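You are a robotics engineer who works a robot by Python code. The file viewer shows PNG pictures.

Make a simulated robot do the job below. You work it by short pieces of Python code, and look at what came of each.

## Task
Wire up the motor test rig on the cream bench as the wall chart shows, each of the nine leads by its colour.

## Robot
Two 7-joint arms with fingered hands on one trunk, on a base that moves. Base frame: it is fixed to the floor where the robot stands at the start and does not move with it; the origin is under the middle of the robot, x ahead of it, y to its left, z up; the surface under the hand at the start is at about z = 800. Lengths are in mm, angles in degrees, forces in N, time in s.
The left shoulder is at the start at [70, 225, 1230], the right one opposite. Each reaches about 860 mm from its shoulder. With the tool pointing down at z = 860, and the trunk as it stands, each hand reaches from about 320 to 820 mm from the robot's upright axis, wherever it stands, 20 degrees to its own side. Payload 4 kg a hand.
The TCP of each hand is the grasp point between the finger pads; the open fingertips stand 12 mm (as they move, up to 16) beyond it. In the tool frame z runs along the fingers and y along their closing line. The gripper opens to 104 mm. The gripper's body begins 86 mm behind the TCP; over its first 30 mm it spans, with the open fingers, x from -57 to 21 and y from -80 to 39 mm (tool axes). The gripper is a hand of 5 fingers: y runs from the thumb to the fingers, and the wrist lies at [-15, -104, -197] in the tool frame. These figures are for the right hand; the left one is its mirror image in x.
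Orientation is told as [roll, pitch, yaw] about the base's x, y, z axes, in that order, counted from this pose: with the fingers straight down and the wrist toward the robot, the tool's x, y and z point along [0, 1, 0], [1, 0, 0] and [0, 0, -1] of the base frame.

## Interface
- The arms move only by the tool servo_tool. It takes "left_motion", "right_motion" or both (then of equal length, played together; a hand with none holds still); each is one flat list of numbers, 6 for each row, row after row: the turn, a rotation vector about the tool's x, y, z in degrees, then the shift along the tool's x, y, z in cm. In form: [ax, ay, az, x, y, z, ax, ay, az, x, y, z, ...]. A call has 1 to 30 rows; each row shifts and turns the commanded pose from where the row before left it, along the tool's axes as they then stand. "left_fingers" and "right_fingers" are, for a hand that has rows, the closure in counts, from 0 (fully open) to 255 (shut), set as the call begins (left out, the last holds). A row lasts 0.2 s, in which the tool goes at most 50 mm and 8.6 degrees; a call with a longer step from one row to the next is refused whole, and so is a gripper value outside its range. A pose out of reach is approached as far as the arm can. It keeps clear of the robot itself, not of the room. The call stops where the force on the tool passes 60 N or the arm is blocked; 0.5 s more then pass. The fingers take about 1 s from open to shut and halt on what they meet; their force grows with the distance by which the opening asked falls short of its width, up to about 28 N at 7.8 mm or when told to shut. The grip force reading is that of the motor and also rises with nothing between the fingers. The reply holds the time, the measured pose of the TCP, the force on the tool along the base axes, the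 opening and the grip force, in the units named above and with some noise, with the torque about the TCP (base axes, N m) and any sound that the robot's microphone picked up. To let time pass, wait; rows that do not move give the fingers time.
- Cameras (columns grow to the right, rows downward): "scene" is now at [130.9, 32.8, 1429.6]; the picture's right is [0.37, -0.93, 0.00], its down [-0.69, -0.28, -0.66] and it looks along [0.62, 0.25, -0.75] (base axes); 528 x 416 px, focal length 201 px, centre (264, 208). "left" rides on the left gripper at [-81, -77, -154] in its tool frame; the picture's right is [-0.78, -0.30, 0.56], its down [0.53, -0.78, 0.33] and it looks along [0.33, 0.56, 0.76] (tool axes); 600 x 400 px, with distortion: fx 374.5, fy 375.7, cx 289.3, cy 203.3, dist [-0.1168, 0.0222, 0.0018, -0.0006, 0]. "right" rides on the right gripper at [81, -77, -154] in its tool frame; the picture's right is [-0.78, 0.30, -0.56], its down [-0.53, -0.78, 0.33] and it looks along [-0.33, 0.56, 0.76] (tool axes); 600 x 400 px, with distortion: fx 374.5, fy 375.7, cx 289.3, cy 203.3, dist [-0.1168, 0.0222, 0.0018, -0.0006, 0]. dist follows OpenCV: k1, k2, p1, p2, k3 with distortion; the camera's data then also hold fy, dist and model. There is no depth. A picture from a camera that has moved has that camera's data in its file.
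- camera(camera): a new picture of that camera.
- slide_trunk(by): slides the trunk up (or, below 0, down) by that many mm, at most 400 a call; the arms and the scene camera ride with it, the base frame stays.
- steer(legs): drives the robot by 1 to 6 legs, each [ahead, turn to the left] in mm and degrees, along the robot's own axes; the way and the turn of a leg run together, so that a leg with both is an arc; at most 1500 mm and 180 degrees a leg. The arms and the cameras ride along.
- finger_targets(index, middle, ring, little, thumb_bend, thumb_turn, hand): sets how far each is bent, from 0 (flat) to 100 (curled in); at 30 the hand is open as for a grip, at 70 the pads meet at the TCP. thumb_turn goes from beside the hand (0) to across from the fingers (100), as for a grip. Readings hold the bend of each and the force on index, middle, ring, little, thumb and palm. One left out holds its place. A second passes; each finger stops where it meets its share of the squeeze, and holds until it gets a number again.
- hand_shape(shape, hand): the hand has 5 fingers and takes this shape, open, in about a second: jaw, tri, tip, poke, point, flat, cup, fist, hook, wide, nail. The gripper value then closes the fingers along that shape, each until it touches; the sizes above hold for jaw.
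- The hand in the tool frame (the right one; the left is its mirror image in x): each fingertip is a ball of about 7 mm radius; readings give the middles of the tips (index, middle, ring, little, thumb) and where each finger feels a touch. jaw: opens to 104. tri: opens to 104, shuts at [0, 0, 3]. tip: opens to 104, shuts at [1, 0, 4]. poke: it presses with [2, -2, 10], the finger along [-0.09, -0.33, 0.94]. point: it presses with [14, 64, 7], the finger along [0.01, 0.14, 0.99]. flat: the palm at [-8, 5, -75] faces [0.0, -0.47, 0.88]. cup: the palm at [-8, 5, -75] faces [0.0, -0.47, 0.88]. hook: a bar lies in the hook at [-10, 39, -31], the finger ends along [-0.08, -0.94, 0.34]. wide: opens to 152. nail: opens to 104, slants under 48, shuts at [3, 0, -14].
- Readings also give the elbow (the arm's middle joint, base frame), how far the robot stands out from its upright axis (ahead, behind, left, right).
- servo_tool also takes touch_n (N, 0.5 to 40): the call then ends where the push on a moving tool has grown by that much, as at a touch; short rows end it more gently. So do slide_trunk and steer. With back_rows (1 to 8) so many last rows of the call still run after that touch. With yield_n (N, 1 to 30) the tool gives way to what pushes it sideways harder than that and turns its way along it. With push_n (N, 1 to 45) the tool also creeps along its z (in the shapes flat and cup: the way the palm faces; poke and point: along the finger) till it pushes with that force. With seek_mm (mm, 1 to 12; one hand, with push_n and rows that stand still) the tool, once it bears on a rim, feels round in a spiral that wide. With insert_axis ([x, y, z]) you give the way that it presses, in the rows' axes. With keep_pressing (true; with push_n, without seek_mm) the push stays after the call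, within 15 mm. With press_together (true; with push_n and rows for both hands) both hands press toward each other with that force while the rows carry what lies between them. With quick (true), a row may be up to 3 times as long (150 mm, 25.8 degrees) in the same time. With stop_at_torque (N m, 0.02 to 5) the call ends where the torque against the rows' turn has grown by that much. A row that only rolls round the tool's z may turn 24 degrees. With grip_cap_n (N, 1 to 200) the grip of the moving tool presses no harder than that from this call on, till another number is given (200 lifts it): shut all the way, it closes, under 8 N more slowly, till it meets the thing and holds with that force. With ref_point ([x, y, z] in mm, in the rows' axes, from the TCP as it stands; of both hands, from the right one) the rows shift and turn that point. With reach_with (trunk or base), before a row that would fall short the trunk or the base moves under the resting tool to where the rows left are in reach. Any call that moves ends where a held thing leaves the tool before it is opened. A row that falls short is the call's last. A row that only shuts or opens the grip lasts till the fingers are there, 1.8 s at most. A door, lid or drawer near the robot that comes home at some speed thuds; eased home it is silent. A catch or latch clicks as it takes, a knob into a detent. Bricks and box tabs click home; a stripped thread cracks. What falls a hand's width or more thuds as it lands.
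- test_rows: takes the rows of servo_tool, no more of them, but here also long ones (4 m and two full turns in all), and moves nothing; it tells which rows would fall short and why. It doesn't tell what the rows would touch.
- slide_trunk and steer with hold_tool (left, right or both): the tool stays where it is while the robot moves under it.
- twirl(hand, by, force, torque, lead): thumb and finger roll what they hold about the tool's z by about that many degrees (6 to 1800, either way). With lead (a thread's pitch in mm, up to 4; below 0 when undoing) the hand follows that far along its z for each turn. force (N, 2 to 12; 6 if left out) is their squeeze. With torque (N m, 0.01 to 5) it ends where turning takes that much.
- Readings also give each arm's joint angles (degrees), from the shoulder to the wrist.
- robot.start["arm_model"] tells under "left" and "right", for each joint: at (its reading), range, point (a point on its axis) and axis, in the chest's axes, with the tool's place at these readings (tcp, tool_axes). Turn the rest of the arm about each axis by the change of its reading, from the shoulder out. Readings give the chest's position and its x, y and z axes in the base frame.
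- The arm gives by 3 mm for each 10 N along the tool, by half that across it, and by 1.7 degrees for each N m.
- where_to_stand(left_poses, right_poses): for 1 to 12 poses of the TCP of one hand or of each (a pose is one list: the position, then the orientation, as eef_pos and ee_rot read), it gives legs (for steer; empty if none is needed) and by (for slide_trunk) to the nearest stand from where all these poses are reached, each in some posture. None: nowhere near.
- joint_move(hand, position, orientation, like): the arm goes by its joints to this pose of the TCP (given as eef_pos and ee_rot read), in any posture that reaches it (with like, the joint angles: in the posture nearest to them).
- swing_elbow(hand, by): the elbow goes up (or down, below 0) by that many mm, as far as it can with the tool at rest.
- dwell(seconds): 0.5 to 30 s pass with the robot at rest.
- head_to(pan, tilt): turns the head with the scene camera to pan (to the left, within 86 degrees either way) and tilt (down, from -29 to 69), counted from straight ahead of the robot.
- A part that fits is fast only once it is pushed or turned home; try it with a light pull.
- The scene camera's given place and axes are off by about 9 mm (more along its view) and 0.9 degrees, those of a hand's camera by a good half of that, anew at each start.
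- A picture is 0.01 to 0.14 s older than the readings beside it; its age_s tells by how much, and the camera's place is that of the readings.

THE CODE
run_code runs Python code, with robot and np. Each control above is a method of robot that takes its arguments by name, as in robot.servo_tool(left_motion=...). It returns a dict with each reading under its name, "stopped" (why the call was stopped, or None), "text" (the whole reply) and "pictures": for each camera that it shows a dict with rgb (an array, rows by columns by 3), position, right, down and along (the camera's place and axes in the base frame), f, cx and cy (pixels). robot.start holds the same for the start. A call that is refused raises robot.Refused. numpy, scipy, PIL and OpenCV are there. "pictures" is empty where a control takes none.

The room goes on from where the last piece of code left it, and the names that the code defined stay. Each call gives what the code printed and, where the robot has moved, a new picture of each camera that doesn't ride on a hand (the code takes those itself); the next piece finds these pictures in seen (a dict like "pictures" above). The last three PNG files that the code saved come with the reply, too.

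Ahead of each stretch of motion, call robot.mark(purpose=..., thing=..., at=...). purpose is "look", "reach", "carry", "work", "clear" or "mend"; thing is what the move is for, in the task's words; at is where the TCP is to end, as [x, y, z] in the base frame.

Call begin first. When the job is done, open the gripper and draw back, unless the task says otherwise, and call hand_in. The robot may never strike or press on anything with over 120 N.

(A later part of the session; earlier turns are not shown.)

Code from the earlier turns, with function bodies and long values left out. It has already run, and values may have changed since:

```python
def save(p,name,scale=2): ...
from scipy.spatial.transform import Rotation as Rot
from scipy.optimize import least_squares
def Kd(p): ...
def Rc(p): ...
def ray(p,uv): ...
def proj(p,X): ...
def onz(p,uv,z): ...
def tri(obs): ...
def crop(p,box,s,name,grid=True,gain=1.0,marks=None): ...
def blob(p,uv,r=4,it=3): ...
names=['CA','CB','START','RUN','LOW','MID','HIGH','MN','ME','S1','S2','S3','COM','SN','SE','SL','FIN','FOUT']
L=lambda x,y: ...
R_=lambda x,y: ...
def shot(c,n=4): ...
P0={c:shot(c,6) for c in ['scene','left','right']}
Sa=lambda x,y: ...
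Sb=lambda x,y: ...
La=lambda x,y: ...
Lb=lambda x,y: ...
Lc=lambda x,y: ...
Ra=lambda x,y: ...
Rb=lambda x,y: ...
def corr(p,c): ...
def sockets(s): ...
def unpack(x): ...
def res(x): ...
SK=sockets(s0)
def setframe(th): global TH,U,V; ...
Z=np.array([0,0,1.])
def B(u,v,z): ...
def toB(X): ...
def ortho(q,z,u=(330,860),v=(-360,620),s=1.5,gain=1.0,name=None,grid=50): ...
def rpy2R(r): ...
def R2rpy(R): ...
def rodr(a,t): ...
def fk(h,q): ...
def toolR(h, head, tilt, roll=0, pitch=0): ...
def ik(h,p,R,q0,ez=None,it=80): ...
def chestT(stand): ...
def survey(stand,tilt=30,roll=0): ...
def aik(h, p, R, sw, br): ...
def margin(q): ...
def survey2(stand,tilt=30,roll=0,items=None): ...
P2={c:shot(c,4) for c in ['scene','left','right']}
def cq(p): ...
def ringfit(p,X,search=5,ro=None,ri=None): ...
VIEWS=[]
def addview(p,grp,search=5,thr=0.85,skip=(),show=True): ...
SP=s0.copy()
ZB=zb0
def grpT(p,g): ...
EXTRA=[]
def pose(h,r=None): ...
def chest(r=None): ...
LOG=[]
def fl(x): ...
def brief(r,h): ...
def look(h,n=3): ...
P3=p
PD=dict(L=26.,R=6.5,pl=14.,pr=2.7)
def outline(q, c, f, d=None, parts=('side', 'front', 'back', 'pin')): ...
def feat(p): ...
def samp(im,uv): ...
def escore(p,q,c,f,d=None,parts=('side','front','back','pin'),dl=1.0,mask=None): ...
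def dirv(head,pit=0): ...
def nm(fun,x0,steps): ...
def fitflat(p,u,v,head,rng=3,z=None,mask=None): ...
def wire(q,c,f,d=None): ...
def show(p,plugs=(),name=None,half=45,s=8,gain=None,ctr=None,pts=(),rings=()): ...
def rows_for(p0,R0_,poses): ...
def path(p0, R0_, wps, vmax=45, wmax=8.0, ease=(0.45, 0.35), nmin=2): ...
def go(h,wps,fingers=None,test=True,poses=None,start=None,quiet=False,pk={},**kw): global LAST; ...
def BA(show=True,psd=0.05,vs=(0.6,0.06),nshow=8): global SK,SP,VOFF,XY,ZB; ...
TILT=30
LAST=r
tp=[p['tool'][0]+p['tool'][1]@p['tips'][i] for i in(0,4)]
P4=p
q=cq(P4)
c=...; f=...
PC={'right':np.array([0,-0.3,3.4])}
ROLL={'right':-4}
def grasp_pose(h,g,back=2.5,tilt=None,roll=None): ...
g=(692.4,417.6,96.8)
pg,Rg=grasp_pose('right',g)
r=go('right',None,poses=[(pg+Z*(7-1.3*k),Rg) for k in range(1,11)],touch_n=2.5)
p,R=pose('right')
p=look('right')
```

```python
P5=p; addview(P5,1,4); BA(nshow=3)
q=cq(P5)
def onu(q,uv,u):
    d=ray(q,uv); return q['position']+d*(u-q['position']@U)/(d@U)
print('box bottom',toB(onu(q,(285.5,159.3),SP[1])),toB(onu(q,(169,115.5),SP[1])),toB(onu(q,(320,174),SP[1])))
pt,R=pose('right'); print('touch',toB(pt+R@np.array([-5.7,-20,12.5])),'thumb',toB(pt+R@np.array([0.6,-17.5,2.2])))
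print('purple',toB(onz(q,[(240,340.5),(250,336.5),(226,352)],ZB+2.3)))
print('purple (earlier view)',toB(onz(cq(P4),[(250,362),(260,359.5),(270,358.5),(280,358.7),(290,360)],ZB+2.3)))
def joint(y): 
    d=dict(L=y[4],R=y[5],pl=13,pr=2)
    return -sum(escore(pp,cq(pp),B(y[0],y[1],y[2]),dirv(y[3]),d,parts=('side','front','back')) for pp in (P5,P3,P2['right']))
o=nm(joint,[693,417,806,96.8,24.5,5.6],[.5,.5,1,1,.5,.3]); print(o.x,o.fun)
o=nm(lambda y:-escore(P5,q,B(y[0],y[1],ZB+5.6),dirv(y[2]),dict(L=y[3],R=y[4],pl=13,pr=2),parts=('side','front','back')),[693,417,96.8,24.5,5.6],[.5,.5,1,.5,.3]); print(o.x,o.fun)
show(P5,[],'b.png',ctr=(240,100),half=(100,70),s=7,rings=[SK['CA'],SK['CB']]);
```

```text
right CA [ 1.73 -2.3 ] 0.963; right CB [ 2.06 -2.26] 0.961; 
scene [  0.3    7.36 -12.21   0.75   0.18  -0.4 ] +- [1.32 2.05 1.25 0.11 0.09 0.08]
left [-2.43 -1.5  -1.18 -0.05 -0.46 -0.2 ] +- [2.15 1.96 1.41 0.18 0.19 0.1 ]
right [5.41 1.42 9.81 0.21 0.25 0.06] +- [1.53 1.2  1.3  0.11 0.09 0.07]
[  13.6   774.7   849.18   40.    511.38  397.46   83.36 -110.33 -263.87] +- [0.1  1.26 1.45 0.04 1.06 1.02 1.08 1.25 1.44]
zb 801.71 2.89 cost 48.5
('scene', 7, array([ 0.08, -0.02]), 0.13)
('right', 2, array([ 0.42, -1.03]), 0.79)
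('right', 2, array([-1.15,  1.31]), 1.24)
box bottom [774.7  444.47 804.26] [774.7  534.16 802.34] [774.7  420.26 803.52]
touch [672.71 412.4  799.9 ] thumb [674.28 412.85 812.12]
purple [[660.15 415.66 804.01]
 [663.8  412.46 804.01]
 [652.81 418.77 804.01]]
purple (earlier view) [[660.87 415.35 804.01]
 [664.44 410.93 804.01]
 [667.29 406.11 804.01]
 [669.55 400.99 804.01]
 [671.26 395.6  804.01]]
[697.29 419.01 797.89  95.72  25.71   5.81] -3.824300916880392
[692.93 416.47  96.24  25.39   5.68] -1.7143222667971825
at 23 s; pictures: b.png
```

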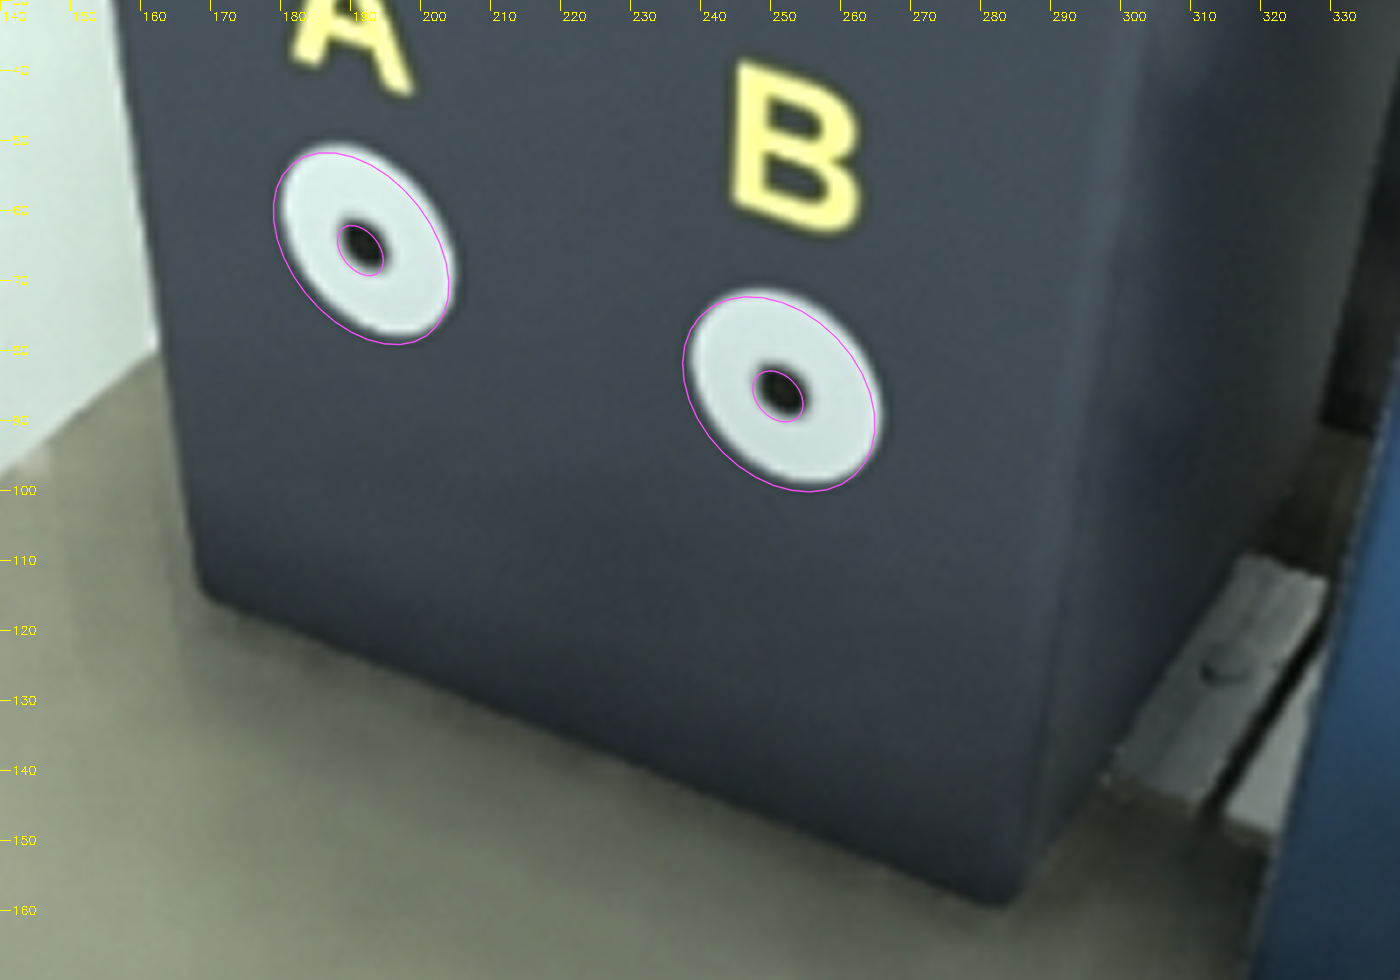

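```python
pt,R=pose('right'); tg=pt+U*0.9-Z*2.5
r=go('right',None,poses=[((pt+tg)/2,R),(tg,R),(tg,R),(tg,R)],test=False)
pt,R=pose('right')
for t in r.get('right_touch',[]):
    if t: print('touch',toB(pt+R@np.array(t)))
print('tips',[toB(R@np.array(LAST['right_fingertips'][i])+pt) for i in(0,4)], r['right_fingertips'])
p=look('right'); show(p,[(B(g[0],g[1],806),dirv(g[2]))],'b.png',half=(70,60));
for n in('CA','CB'): print(ringfit(p,SK[n]))
```

```text
t 24.1 stop None | tcp [692.15 412.32 814.3 ] rpy [30.4, -4.4, 20.8] | F [-1.31 -0.3   5.1 ] gap 19.7 grip 0.1 ff [0.0, 0.0, 0.0, 0.0, 5.1, 0.2] 
   q [41.1, 23.0, -63.5, 82.4, 14.7, -44.6, 83.9] elb [456.41   6.88 998.  ] chest 1229.8 tips [-0.5, 16.8, 4.6] [1.3, -17.9, 3.6]
    {"right joints allow a turn about the tool's z of": [120.0, -110.0], 'left_mean force': [0.01, -0.08, 0.03], 'right_mean force': [-0.4, -1.18, 5.14], 'right_touch': [None, None, None, None, [-4.1, -18.4, 11.3]]}
   rows 4 miss [-0.43 -1.04  1.8 ] [ 0.26 -0.12  0.21]
touch [674.58 412.29 801.1 ]
tips [array([708.85, 416.34, 811.38]), array([674.26, 413.02, 810.49])] [[-0.5, 16.8, 4.6], [-9.5, -4.1, -47.3], [-24.6, -7.2, -54.7], [-37.0, -7.9, -61.7], [1.3, -17.9, 3.6]]
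(array([192.26,  63.53]), np.float64(0.9635878887689675), array([0.02, 2.6 ]))
(array([251.79,  84.22]), np.float64(0.9610424869206212), array([-0.09,  2.84]))
at 24 s; pictures: scene, b.png
```

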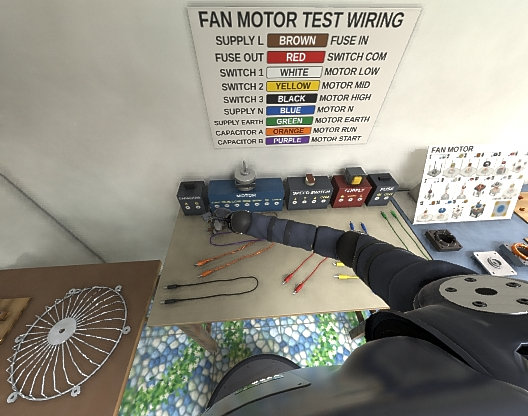

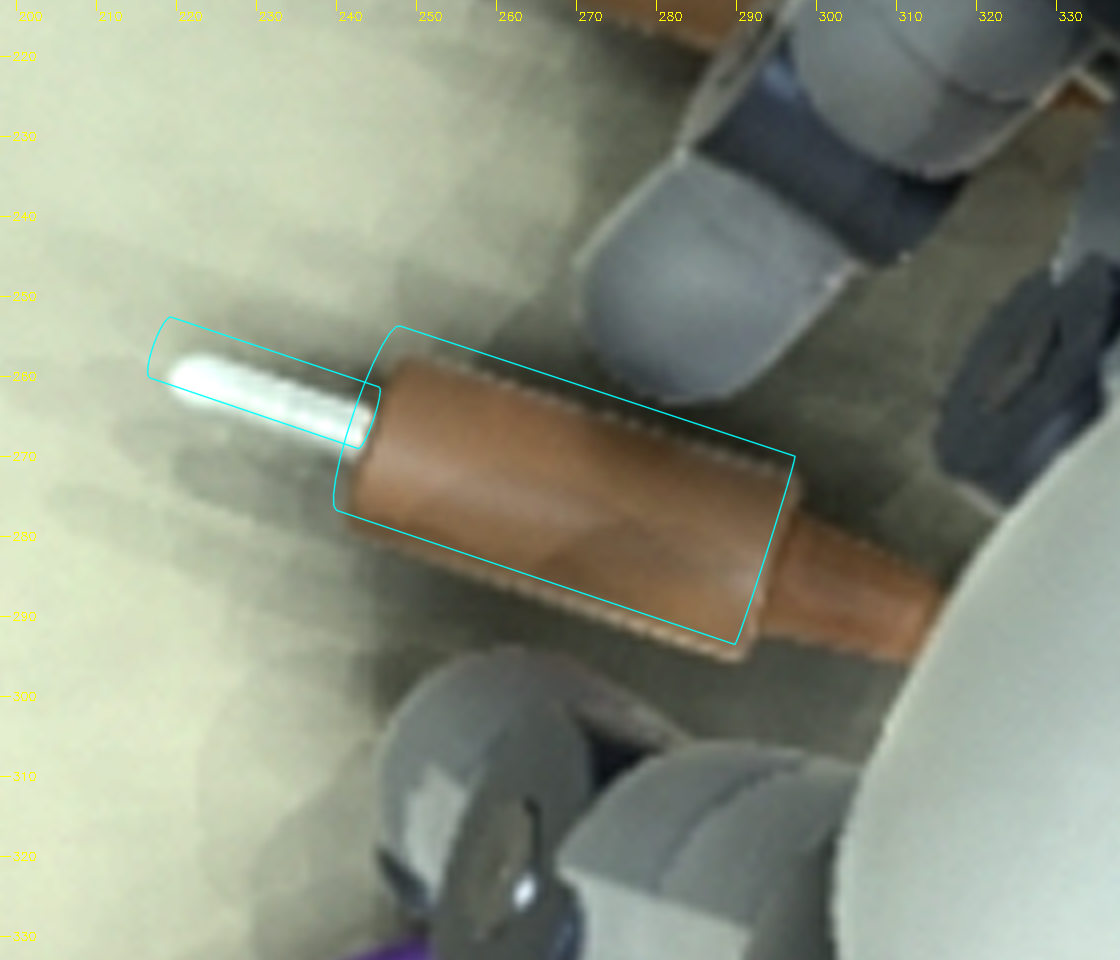

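```python
P6=p; addview(P6,1,5)
MP={'right':np.array([81.4,-77.3,-153.9]),'left':np.array([-81.4,-77.0,-154.0])}
def ortho3(M): a,b,c=np.linalg.svd(M); return a@c
Ms=[l['tool'][1].T@Rc(l) for l in LOG if l['cam']=='right']+[pose('right',robot.start)[1].T@Rc(P0['right'])]
print(np.array([(l['position']-l['tool'][0])@l['tool'][1] for l in LOG]))
Mm=ortho3(np.mean(Ms,0)); print(Mm.T*100, np.array([np.degrees(Rot.from_matrix(Mm.T@m).as_rotvec()) for m in Ms]))
MR={'right':Mm}
MR['left']=ortho3(pose('left',robot.start)[1].T@Rc(P0['left'])+rpy2R([0,0,31.1]).T@Rc(P2['left']))
ZB=800.5
EXTRA[:]=[lambda C,s,zb:[(zb-800.3)/0.7]]
BA(vs=(0.8,0.12),nshow=5)
def camtool(p):
    # tool pose from the camera's reading
    h=p['cam']; R=Rc(p)@MR[h].T; return p['position']-R@MP[h],R
def camat(p,pt,R):
    h=p['cam']; q=dict(p); q['position']=pt+R@MP[h]; q['right'],q['down'],q['along']=(R@MR[h]).T; return q
for l in LOG: print(toB(l['tool'][0]),toB(camtool(l)[0]),R2rpy(l['tool'][1]),R2rpy(camtool(l)[1]))
```

```text
right CA [0.02 2.6 ] 0.964; right CB [-0.09  2.84] 0.961; 
[[  81.65  -77.23 -153.56]
 [  82.21  -77.81 -153.63]
 [  82.14  -77.59 -153.71]
 [  80.61  -76.84 -153.94]
 [  81.51  -79.01 -152.49]]
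[[-77.6   29.64 -55.68]
 [-53.49 -77.7   33.19]
 [-33.43  55.54  76.15]] [[-0.04 -0.09  0.17]
 [ 0.06  0.04 -0.04]
 [-0.    0.   -0.08]
 [ 0.15 -0.1  -0.09]
 [-0.11  0.07  0.08]
 [-0.06  0.07 -0.03]]
scene [  0.08   7.27 -11.81   0.65   0.2   -0.36] +- [1.49 2.54 1.54 0.16 0.11 0.11]
left [-2.24 -1.12 -0.6  -0.08 -0.4  -0.17] +- [2.17 2.01 1.54 0.19 0.2  0.13]
right [ 5.34  1.54 10.19  0.12  0.2   0.06] +- [1.76 1.42 1.52 0.13 0.11 0.1 ]
[  13.56  773.88  848.13   40.    511.77  397.85   83.79 -109.84 -263.31] +- [0.13 1.76 1.44 0.04 1.38 1.36 1.45 1.66 1.9 ]
zb 800.32 0.69 cost 46.2
('right', 2, array([1.07, 0.21]), 0.77)
('scene', 7, array([ 0.09, -0.06]), 0.14)
('right', 2, array([ 0.59, -0.21]), 0.44)
('right', 2, array([-1.09,  2.31]), 1.81)
('right', 2, array([ 0.1 , -1.73]), 1.23)
[599.5  385.88 989.9 ] [599.27 386.58 989.64] [29.8 -0.1 19.8] [29.95 -0.02 19.7 ]
[692.79 416.97 856.7 ] [692.42 417.69 856.97] [30.2  0.2 20.2] [30.16  0.13 20.22]
[692.94 417.14 856.6 ] [692.59 417.78 856.81] [30.2  0.1 20.1] [30.15  0.09 20.16]
[691.41 413.81 815.  ] [692.27 413.62 814.87] [30.2 -4.2 20.6] [30.26 -4.32 20.75]
[691.88 412.77 814.3 ] [689.96 413.04 812.86] [30.4 -4.4 20.8] [30.36 -4.31 20.68]
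at 24 s; pictures: none, as the robot has not moved
```

```python
def avgR(*Rs): return ortho3(np.sum(Rs,0))
def locate(p,skip=(),add=True,verbose=True,thr=0.9):
    h=p['cam']; p1,R1=p['tool']; raw=p.setdefault('raw',{k:p[k] for k in('position','right','down','along')}); p.update(raw)
    p2,R2=camtool(p); pm=(p1*1.3+p2)/2.3; Rm=avgR(R1,R2)
    q=camat(p,pm,Rm); ob={}
    for n in names:
        if n in skip or n in DONE: continue
        o=ringfit(q,SK[n],4)
        if o and o[1]>thr: ob[n]=o[0]
    if add and ob: VIEWS.append(dict(p={k:q[k] for k in q if k not in('rgb','rgbf','lin','feat')},grp=1,ob=ob))
    x=np.zeros(6)
    if ob:
        X=np.array([SK[n] for n in ob]); uv=np.array(list(ob.values()))
        f=lambda x:np.r_[x[:3]/0.5,x[3:]/0.06,((proj(cq(camat(p,pm+x[:3],Rot.from_rotvec(np.radians(x[3:])).as_matrix()@Rm)),X)-uv)/0.25).ravel()]
        s=least_squares(f,x,loss='soft_l1',f_scale=2); x=s.x
        if verbose: print('  rings',list(ob),'shift',toB(x[:3]),'rot',x[3:],'res',round(float(np.abs(s.fun[6:]).max()*0.25),2))
    pt,R=pm+x[:3],Rot.from_rotvec(np.radians(x[3:])).as_matrix()@Rm
    q=camat(p,pt,R)
    for k in('position','right','down','along'): p[k]=q[k]
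    p['est']=(pt,R); return pt,R
DONE=set()
PD.update(L=25.4,R=5.7,pl=13.3)
for pp in (P4,P5,P6):
    pt,R=locate(pp,add=False); print('tool',toB(pt))
    if pp is not P4:
        o=nm(lambda y:-escore(pp,cq(pp),B(y[0],y[1],ZB+5.75),dirv(y[2]),dict(L=y[3],R=y[4],pl=13,pr=2),parts=('side','front','back')),[692,417,96.8,25,5.7],[.5,.5,1,.5,.3]); print(o.x,o.fun,'in tool',(B(o.x[0],o.x[1],ZB+5.75)-pt)@R)
```

```text
rings ['CA', 'CB'] shift [0.05 0.12 0.15] rot [ 0. -0.  0.] res 0.04
tool [692.83 417.54 856.84]
  rings ['CA', 'CB'] shift [-0.61  0.11 -0.95] rot [-0.02  0.01  0.01] res 0.08
tool [691.18 413.84 814.  ]
[691.81 417.27  96.09  25.24   6.14] -1.7060023421647228 in tool [-1.14  0.46  8.58]
  rings ['CA', 'CB'] shift [-0.33  0.33 -0.16] rot [-0.01 -0.    0.01] res 0.04
tool [690.71 413.21 813.52]
[691.55 416.89  97.2   25.75   6.04] -1.609064138671726 in tool [-0.75  0.72  8.28]
at 24 s; pictures: none, as the robot has not moved
```

```python
def rel(h,steps,fingers=None,**kw):
    # steps: list of (shift in base, rotvec in base deg), applied about the TCP from the current pose
    p,R=pose(h); ps=[]; pp,RR=p,R
    for d,w in steps:
        pp=pp+np.array(d,float); RR=Rot.from_rotvec(np.radians(w)).as_matrix()@RR; ps.append((pp,RR))
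    return go(h,None,poses=ps,fingers=fingers,test=False,**kw)
def touches(h):
    pt,R=pose(h)
    for i,t in enumerate(LAST.get(h+'_touch',[])):
        if t: print('   touch',i,t,'z',round((pt+R@np.array(t))[2],1))
O=np.zeros(3); f=dirv(96.8)
r=rel('right',[(-Z*0.3+U*0.4,f*2.2),(-Z*0.3+U*0.3,f*2.2),(O,O)]); touches('right')
p=look('right'); pt,R=locate(p); print(toB(pt)); show(p,[],'a.png',ctr=(270,275),half=(70,60));
```

```text
t 24.8 stop None | tcp [692.28 414.01 811.8 ] rpy [30.6, 0.1, 20.2] | F [-0.63 -0.47  4.2 ] gap 20.5 grip 0.0 ff [0.3, 0.1, 0.0, 0.0, 4.3, 0.0] 
   q [43.0, 22.6, -63.7, 80.4, 21.7, -45.9, 81.5] elb [ 466.39   11.04 1005.6 ] chest 1229.7 tips [-0.5, 16.8, 4.6] [-0.1, -18.1, 3.4]
    {"right joints allow a turn about the tool's z of": [110.0, -100.0], 'right_touch': [[-4.3, 17.5, 11.1], None, None, None, [-6.1, -20.3, 11.3]]}
   rows 3 miss [-0.3   1.24 -1.9 ] [ 0.12  0.15 -0.6 ]
   touch 0 [-4.3, 17.5, 11.1] z 800.0
   touch 4 [-6.1, -20.3, 11.3] z 799.0
  rings ['CA', 'CB'] shift [ 0.24 -0.2   0.03] rot [ 0.    0.   -0.01] res 0.07
[693.08 414.29 812.08]
at 25 s; pictures: scene, a.png
```

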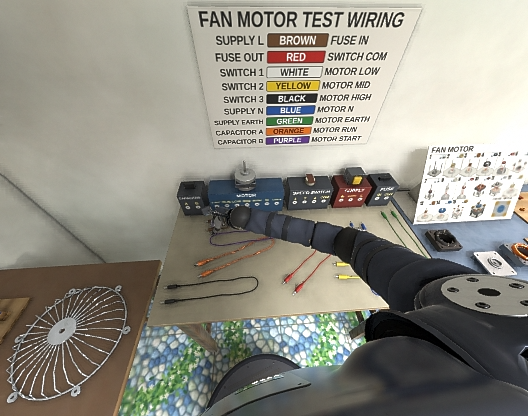

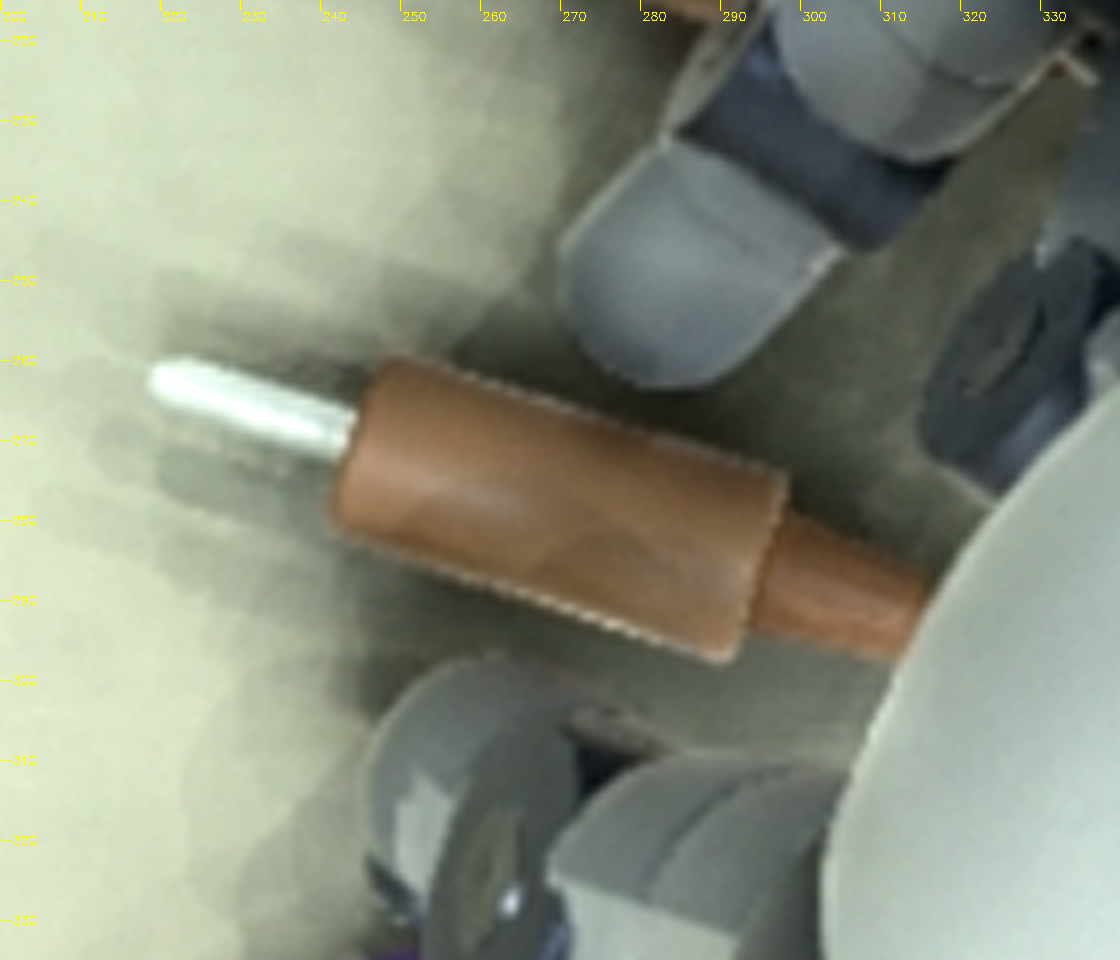

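```python
r=rel('right',[(Z*0.6,O),(O,O),(O,O),(O,O)],fingers=255); touches('right')
p=look('right'); pt,R=locate(p); print(toB(pt)); show(p,[],'a.png',ctr=(270,275),half=(70,60));
```

```text
t 26.1 stop None | tcp [692.77 414.3  815.9 ] rpy [30.9, -0.2, 20.3] | F [-0.25  1.09  7.7 ] gap 4.3 grip 24.5 ff [23.1, 0.0, 0.0, 0.0, 26.0, 0.1] 
   q [43.1, 22.7, -63.6, 80.7, 21.6, -45.9, 81.6] elb [ 465.15   11.86 1009.2 ] chest 1229.0 tips [2.0, 2.2, 1.6] [2.2, -7.7, 1.0]
    {"right joints allow a turn about the tool's z of": [110.0, -100.0], 'left_mean force': [0.12, 0.1, -0.14], 'right_mean force': [-0.37, -0.75, 4.24], 'right_touch': [[-2.8, 1.0, 7.8], None, None, None, [-1.6, -8.3, 7.2]]}
   rows 4 miss [0.48 0.3  3.5 ] [ 0.39 -0.18  0.1 ]
   touch 0 [-2.8, 1.0, 7.8] z 807.8
   touch 4 [-1.6, -8.3, 7.2] z 808.9
  rings ['CA', 'CB'] shift [-0.06 -0.05  0.02] rot [ 0.01  0.   -0.  ] res 0.08
[692.77 414.35 816.01]
at 26 s; pictures: scene, a.png
```

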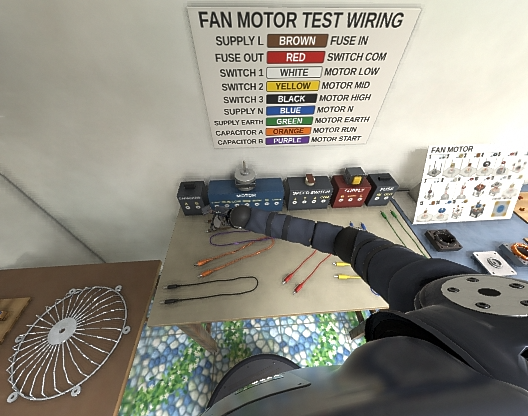

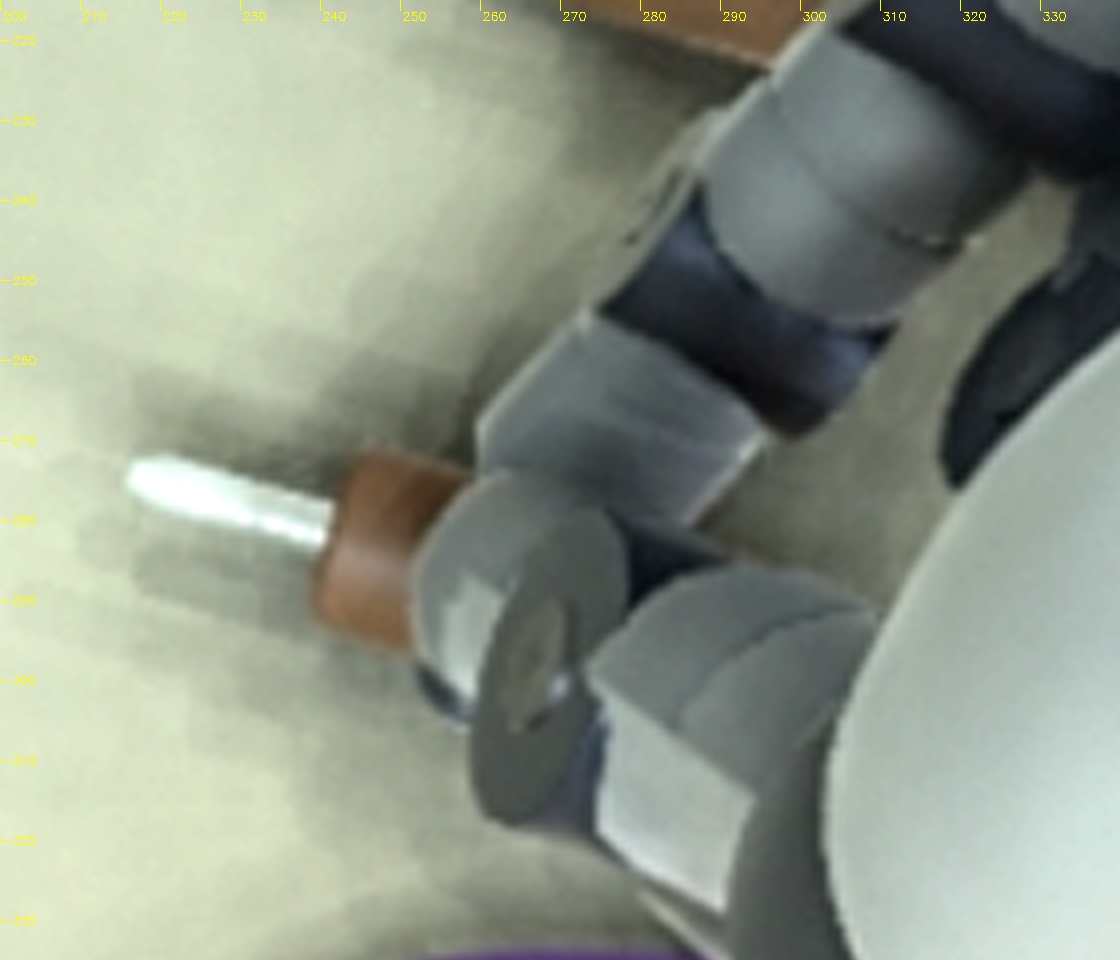

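```python
pt,R=pose('right')
robot.mark(purpose='mend',thing='brown lead, first plug',at=fl(pt+Z*30))
r=rel('right',[(Z*1,O),(Z*3,O),(Z*10,O),(Z*12,O),(Z*6,O)],fingers=190)
r=robot.hand_shape(shape='nail',hand='right'); LAST=r; brief(r,'right'); print(r['right_fingertips'],r['right_bend'])
p=look('right'); pt,R=locate(p); P7=p
x,s_=fitflat(p,692,417,95); print(x,s_)
show(p,[(B(x[0],x[1],ZB+PD['R']),dirv(x[2]))],'b.png',half=(70,60)); save(p,'a.png',2)
```

```text
t 28.2 stop None | tcp [692.25 414.74 842.3 ] rpy [30.3, 0.2, 20.2] | F [-0.34  0.29 -1.1 ] gap 26.6 grip 0.1 ff [0.0, 0.0, 0.0, 0.0, 0.0, 0.0] 
   q [44.6, 23.6, -62.5, 84.5, 23.4, -50.4, 81.0] elb [ 472.8    10.32 1014.1 ] chest 1228.5 tips [0.0, 21.2, 3.5] [-0.1, -21.7, 3.0]
    {"right joints allow a turn about the tool's z of": [110.0, -40.0]}
   rows 5 miss [-0.51  0.43 -5.6 ] [-0.7   0.17 -0.1 ]
t 29.1 stop None | tcp [692.2  414.95 842.4 ] rpy [30.3, 0.1, 20.3] | F [0.46 0.2  0.5 ] gap 97.5 grip 0.1 ff [0.0, 0.0, 0.0, 0.0, 0.1, 0.1] 
   q [44.6, 23.6, -62.5, 84.5, 23.4, -50.4, 81.0] elb [ 472.8    10.32 1014.1 ] chest 1228.5 tips [-0.3, 58.7, 2.1] [0.8, -57.7, 2.1]
[[-0.3, 58.7, 2.1], [-8.6, -3.8, -47.2], [-24.9, -8.3, -55.9], [-36.8, -7.8, -61.9], [0.8, -57.7, 2.1]] [30.0, 93.0, 95.0, 96.0, 35.0, 98.0]
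  rings ['CA', 'CB'] shift [ 0.2  -0.42 -0.04] rot [ 0.    0.   -0.01] res 0.04
[688.38 416.97  99.19] 1.3771900495896372
at 29 s; pictures: scene, b.png, a.png
```

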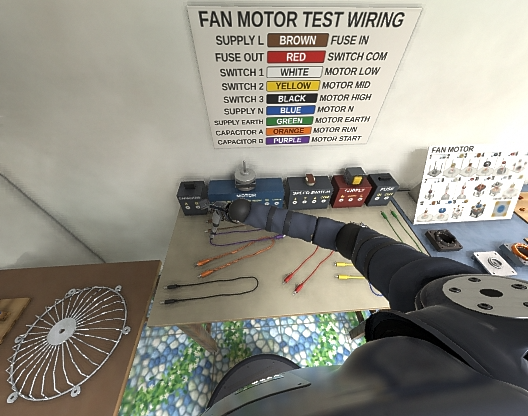

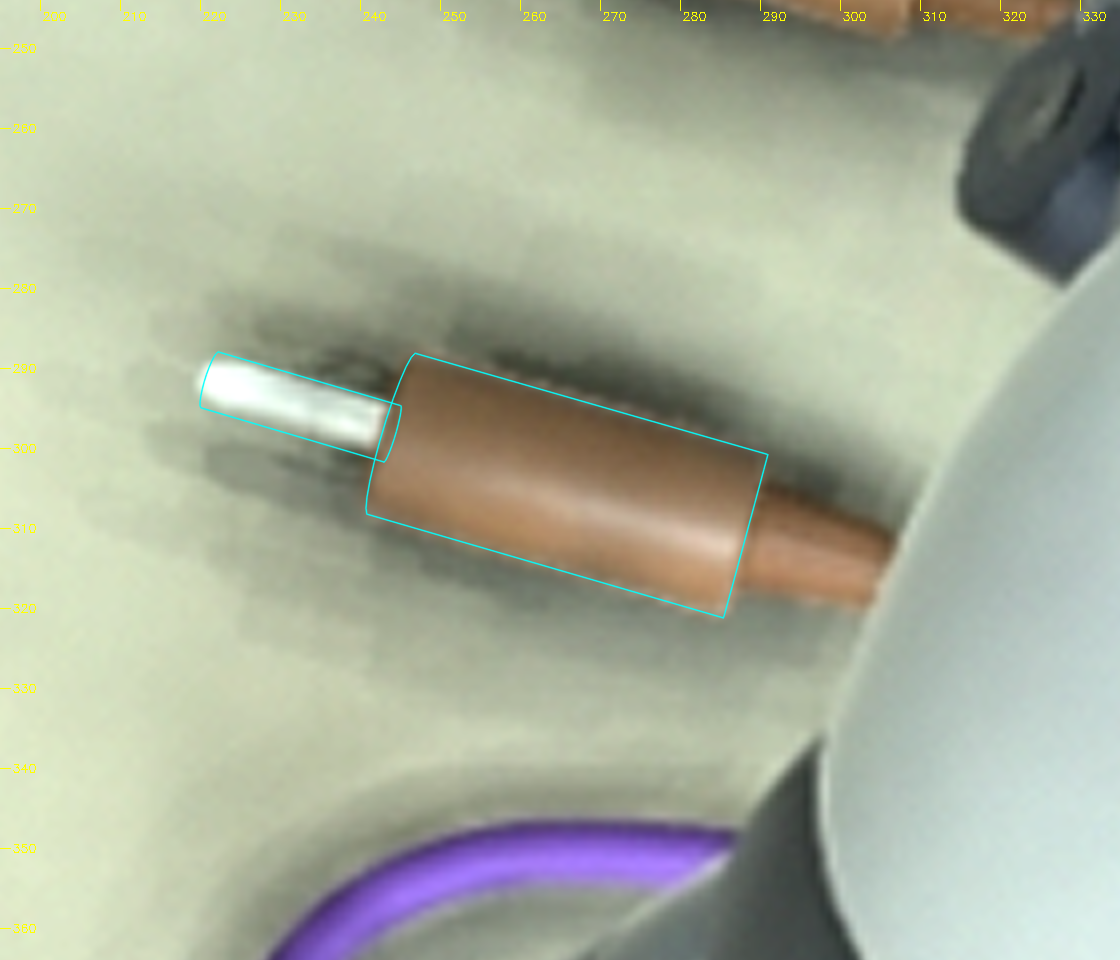

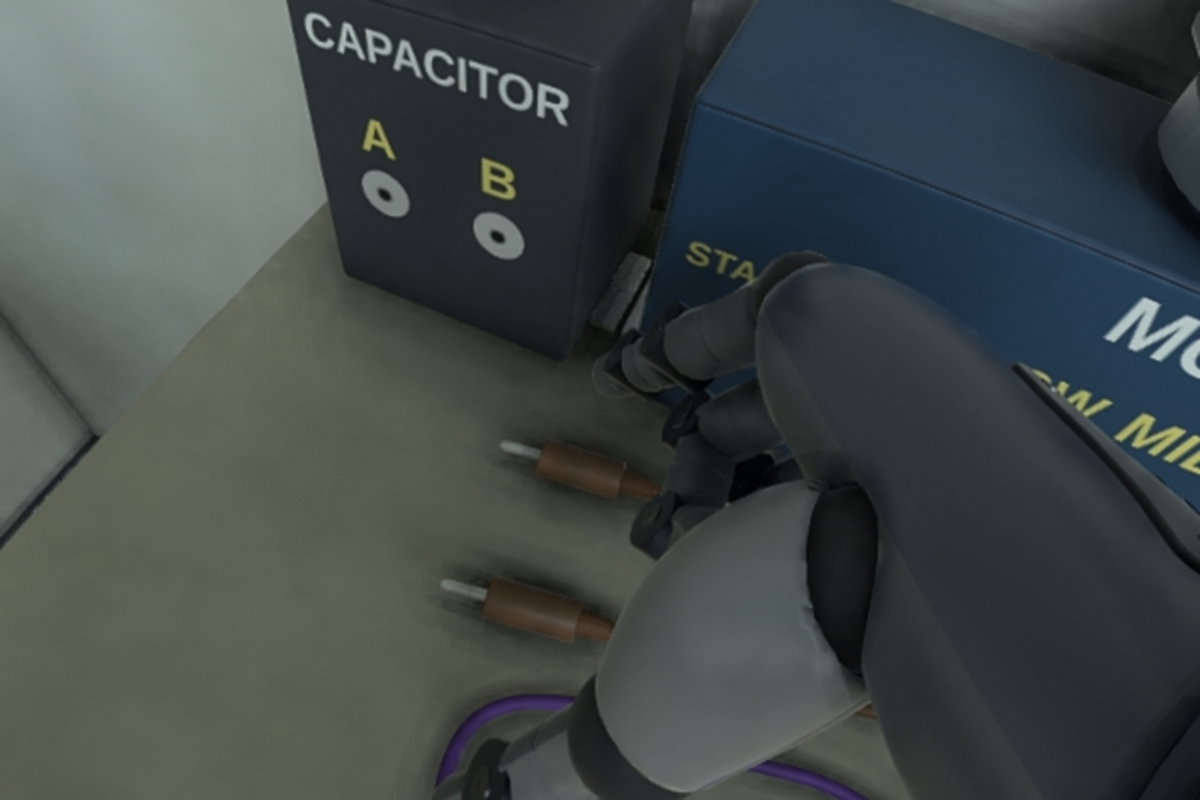

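```python
g=tuple(x)
robot.mark(purpose='reach',thing='brown lead, first plug',at=fl(B(g[0],g[1],805)))
f=dirv(g[2]); Rg=toolR('right',g[2],25,0)
pg=B(g[0],g[1],ZB+7)-Rg@np.array([1.5,0,-8])
r=go('right',None,poses=path(*pose('right'),[(pg+Z*28,Rg)],nmin=6)+[(pg+Z*28,Rg)]*3,fingers=204); print(r['right_fingertips'],r['right_bend'])
p=look('right'); pt,R=locate(p); save(p,'a.png',2)
show(p,[],'b.png',ctr=(280,275),half=(70,60),pts=[pt+R@p['tips'][i] for i in(0,4)]);
```

```text
t 31.4 stop None | tcp [688.14 419.43 828.2 ] rpy [25.0, -0.1, 23.0] | F [ 0.02  0.1  -0.1 ] gap 18.6 grip 0.1 ff [0.0, 0.0, 0.0, 0.0, 0.0, 0.1] 
   q [46.1, 21.5, -65.0, 82.1, 23.3, -52.6, 77.4] elb [ 479.77   21.7  1018.9 ] chest 1228.5 tips [3.2, 15.1, -14.6] [2.8, -15.6, -16.1]
    {"right joints allow a turn about the tool's z of": [110.0, -40.0], 'left_mean force': [0.16, 0.32, -0.11], 'right_mean force': [0.08, 0.07, -0.19]}
   rows 9 miss [0.08 0.47 0.76] [ 0.04 -0.09  0.25]
[[3.2, 15.1, -14.6], [-9.4, -3.5, -48.4], [-25.4, -8.0, -56.1], [-36.2, -8.2, -62.3], [2.8, -15.6, -16.1]] [73.0, 93.0, 96.0, 97.0, 50.0, 100.0]
  rings ['CA', 'CB'] shift [-0.24  0.21 -0.19] rot [-0.01  0.    0.01] res 0.06
at 31 s; pictures: scene, a.png, b.png
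```

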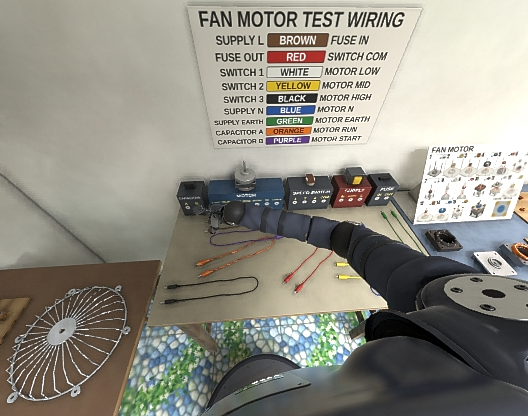

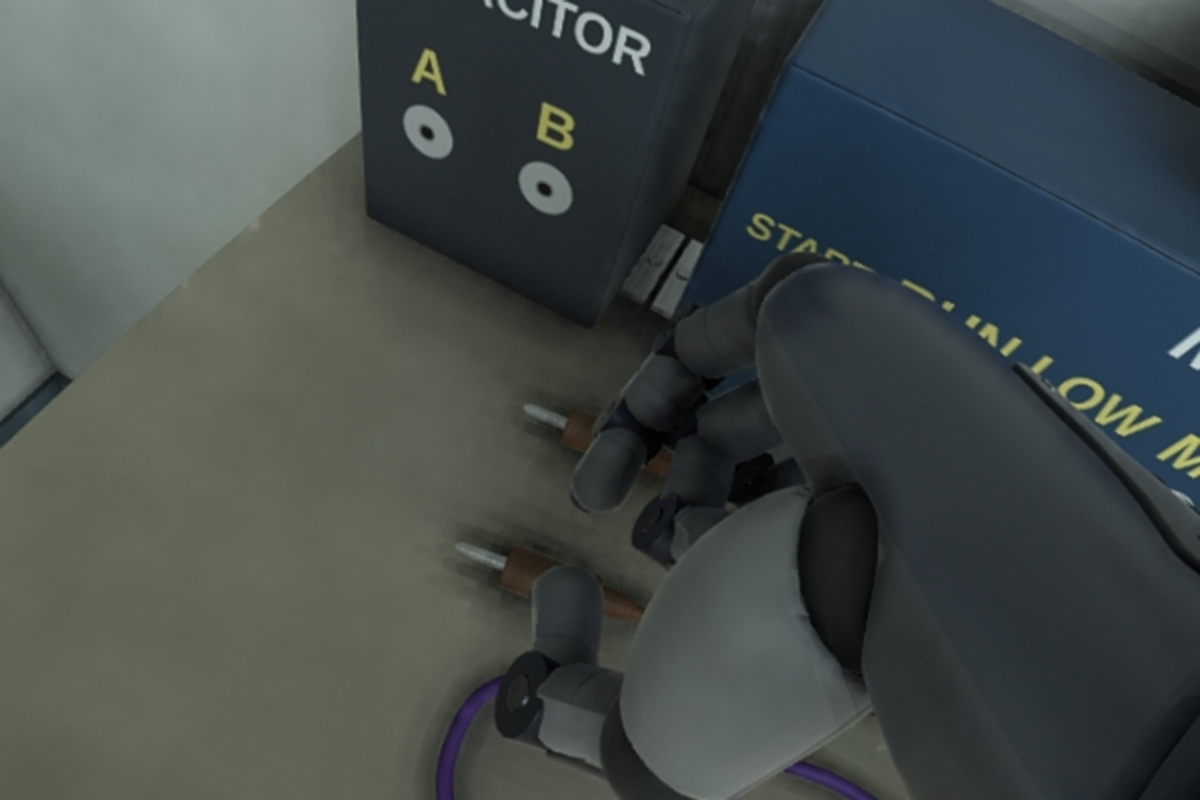

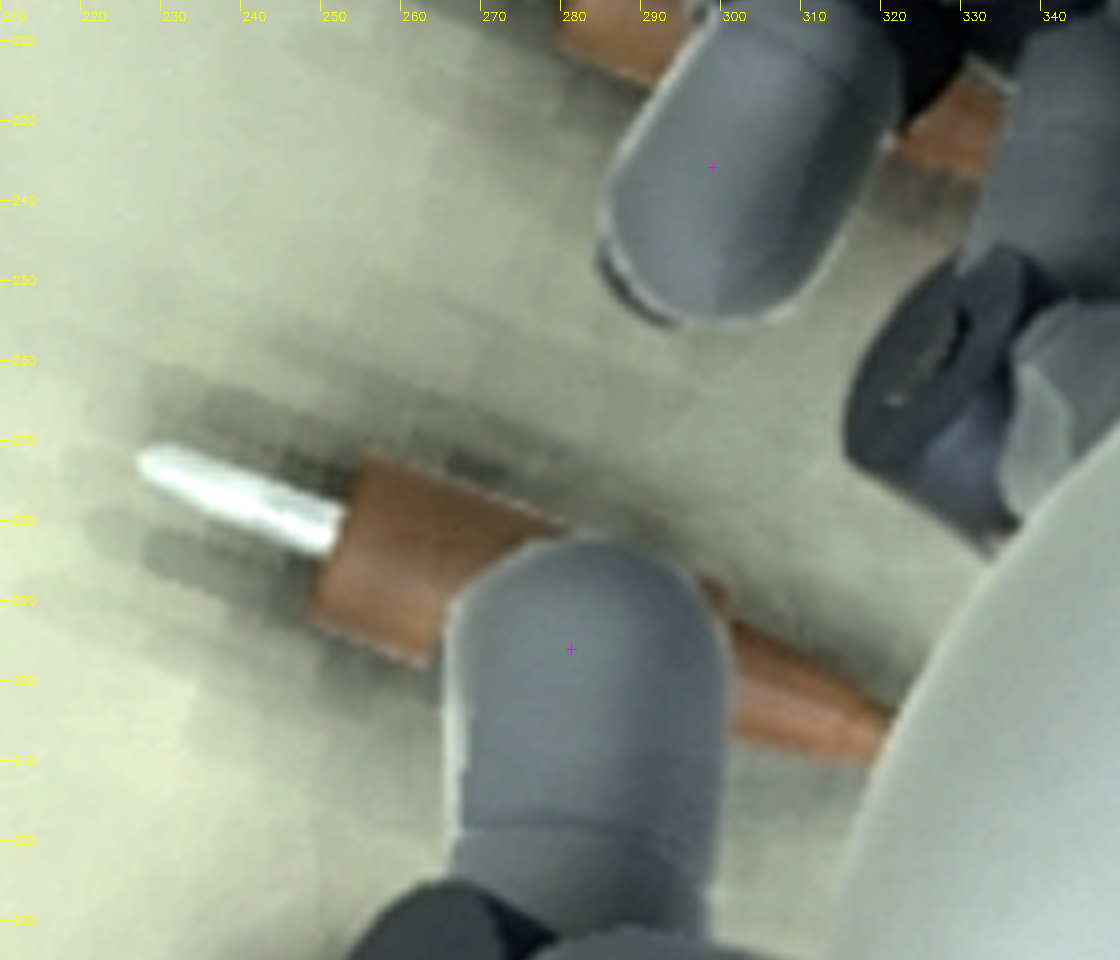

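```python
PC={'right':np.array([3,-0.2,-15.3])}; ROLL={'right':0}; TILT=25
def est(h,p=None):
    return p['est']
def grasp_pose(h,g,back=0,tilt=None,roll=None):
    R=toolR(h,g[2],TILT if tilt is None else tilt,ROLL[h] if roll is None else roll); c=B(g[0],g[1],ZB+8)-dirv(g[2])*back
    return c-R@PC[h],R
pg,Rg=grasp_pose('right',g)
r=go('right',[(pg+Z*5,Rg)],fingers=195,start=p['est'],pk=dict(vmax=9))
dn=fl(Rg.T@-Z)
r=rel('right',[(O,O)]*4,push_n=3,insert_axis=dn); touches('right')
p=look('right'); pt,R=locate(p); print(toB(pt),'tips',[toB(pt+R@p['tips'][i]) for i in(0,4)])
x,s_=fitflat(p,*g,rng=2); print(x,s_,(B(x[0],x[1],ZB+PD['R'])-pt)@R)
show(p,[(B(x[0],x[1],ZB+PD['R']),dirv(x[2]))],'b.png',ctr=(280,275),half=(70,60));
```

```text
t 32.7 stop None | tcp [687.48 419.69 797.5 ] rpy [25.0, 0.0, 22.5] | F [ 0.61 -0.46  0.2 ] gap 25.1 grip 0.0 ff [0.1, 0.1, 0.0, 0.0, 0.1, 0.1] 
   q [44.6, 20.1, -66.4, 77.8, 21.0, -48.8, 78.8] elb [ 470.71   28.93 1010.4 ] chest 1228.6 tips [2.6, 20.3, -13.7] [2.7, -19.0, -14.7]
    {"right joints allow a turn about the tool's z of": [100.0, -40.0]}
   rows 5 miss [-0.5  -1.01 -0.69] [-0.   -0.   -0.25]
t 33.7 stop None | tcp [688.76 420.31 797.1 ] rpy [25.1, 0.0, 22.7] | F [ 0.52 -0.84  4.  ] gap 25.7 grip 0.0 ff [0.0, 0.0, 0.1, 0.1, 0.0, 0.0] 
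   q [44.6, 19.9, -66.4, 77.4, 21.0, -48.4, 78.7] elb [ 472.21   26.61 1009.1 ] chest 1228.7 tips [2.6, 20.3, -13.7] [1.4, -20.1, -15.3]
    {"right joints allow a turn about the tool's z of": [100.0, -40.0], 'left_mean force': [0.16, -0.2, -0.09], 'right_mean force': [-0.13, -0.16, 1.74]}
   rows 4 miss [ 1.28  0.62 -0.4 ] [0.09 0.04 0.2 ]
  rings ['CB', 'START', 'RUN', 'LOW'] shift [-1.48  0.11 -0.07] rot [ 0.   -0.01 -0.03] res 0.25
[687.25 420.58 796.43] tips [array([707.82, 420.38, 809.97]), array([668.21, 412.25, 810.85])]
[688.52 417.21 100.79] 1.4724747440084913 [  0.87   0.74 -10.18]
at 34 s; pictures: scene, b.png
```

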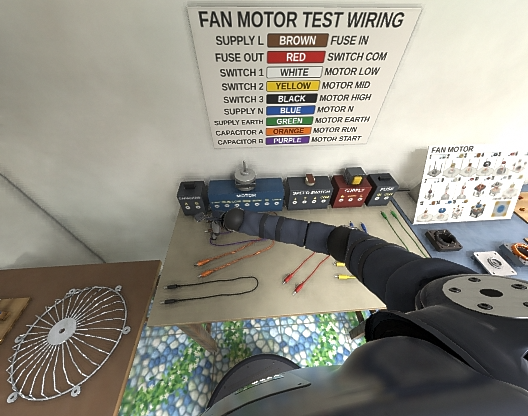

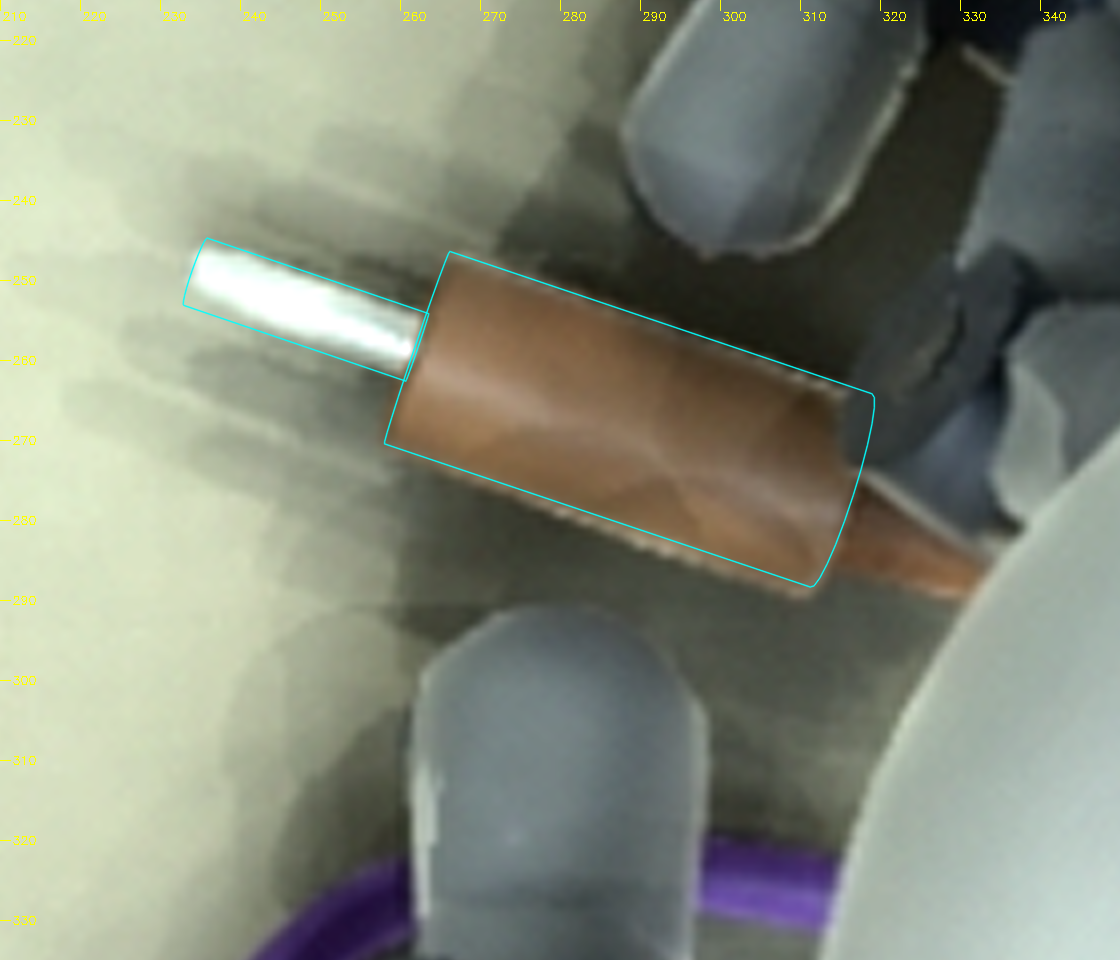

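```python
r=rel('right',[(O,O)]*1,fingers=255,grip_cap_n=5,push_n=3,insert_axis=dn); touches('right')
p=look('right'); pt,R=locate(p); print(toB(pt),'tips',[toB(pt+R@p['tips'][i]) for i in(0,4)])
show(p,[(B(x[0],x[1],ZB+PD['R']),dirv(x[2]))],'b.png',ctr=(280,275),half=(70,60));
```

```text
t 35.0 stop None | tcp [687.79 420.54 796.5 ] rpy [25.0, 0.0, 22.6] | F [-1.06 -0.98  1.9 ] gap 4.8 grip 4.8 ff [5.4, 0.0, 0.1, 0.0, 5.8, 0.1] 
   q [44.5, 19.9, -66.4, 77.3, 20.9, -48.4, 78.8] elb [ 472.21   26.61 1009.1 ] chest 1228.6 tips [3.1, 8.1, -12.8] [3.0, -13.9, -15.1]
    {"right joints allow a turn about the tool's z of": [100.0, -40.0], 'right_touch': [[2.9, 3.1, -12.0], None, None, None, [3.1, -8.0, -12.5]]}
   rows 1 miss [-0.97  0.23 -0.6 ] [-0.09 -0.04 -0.1 ]
   touch 0 [2.9, 3.1, -12.0] z 808.6
   touch 4 [3.1, -8.0, -12.5] z 809.1
  rings ['CB', 'START', 'RUN', 'LOW'] shift [-0.8   0.16 -0.64] rot [-0.01  0.   -0.01] res 0.16
[686.84 420.76 795.26] tips [array([695.25, 419.46, 808.17]), array([673.69, 414.97, 810.21])]
at 35 s; pictures: scene, b.png
```

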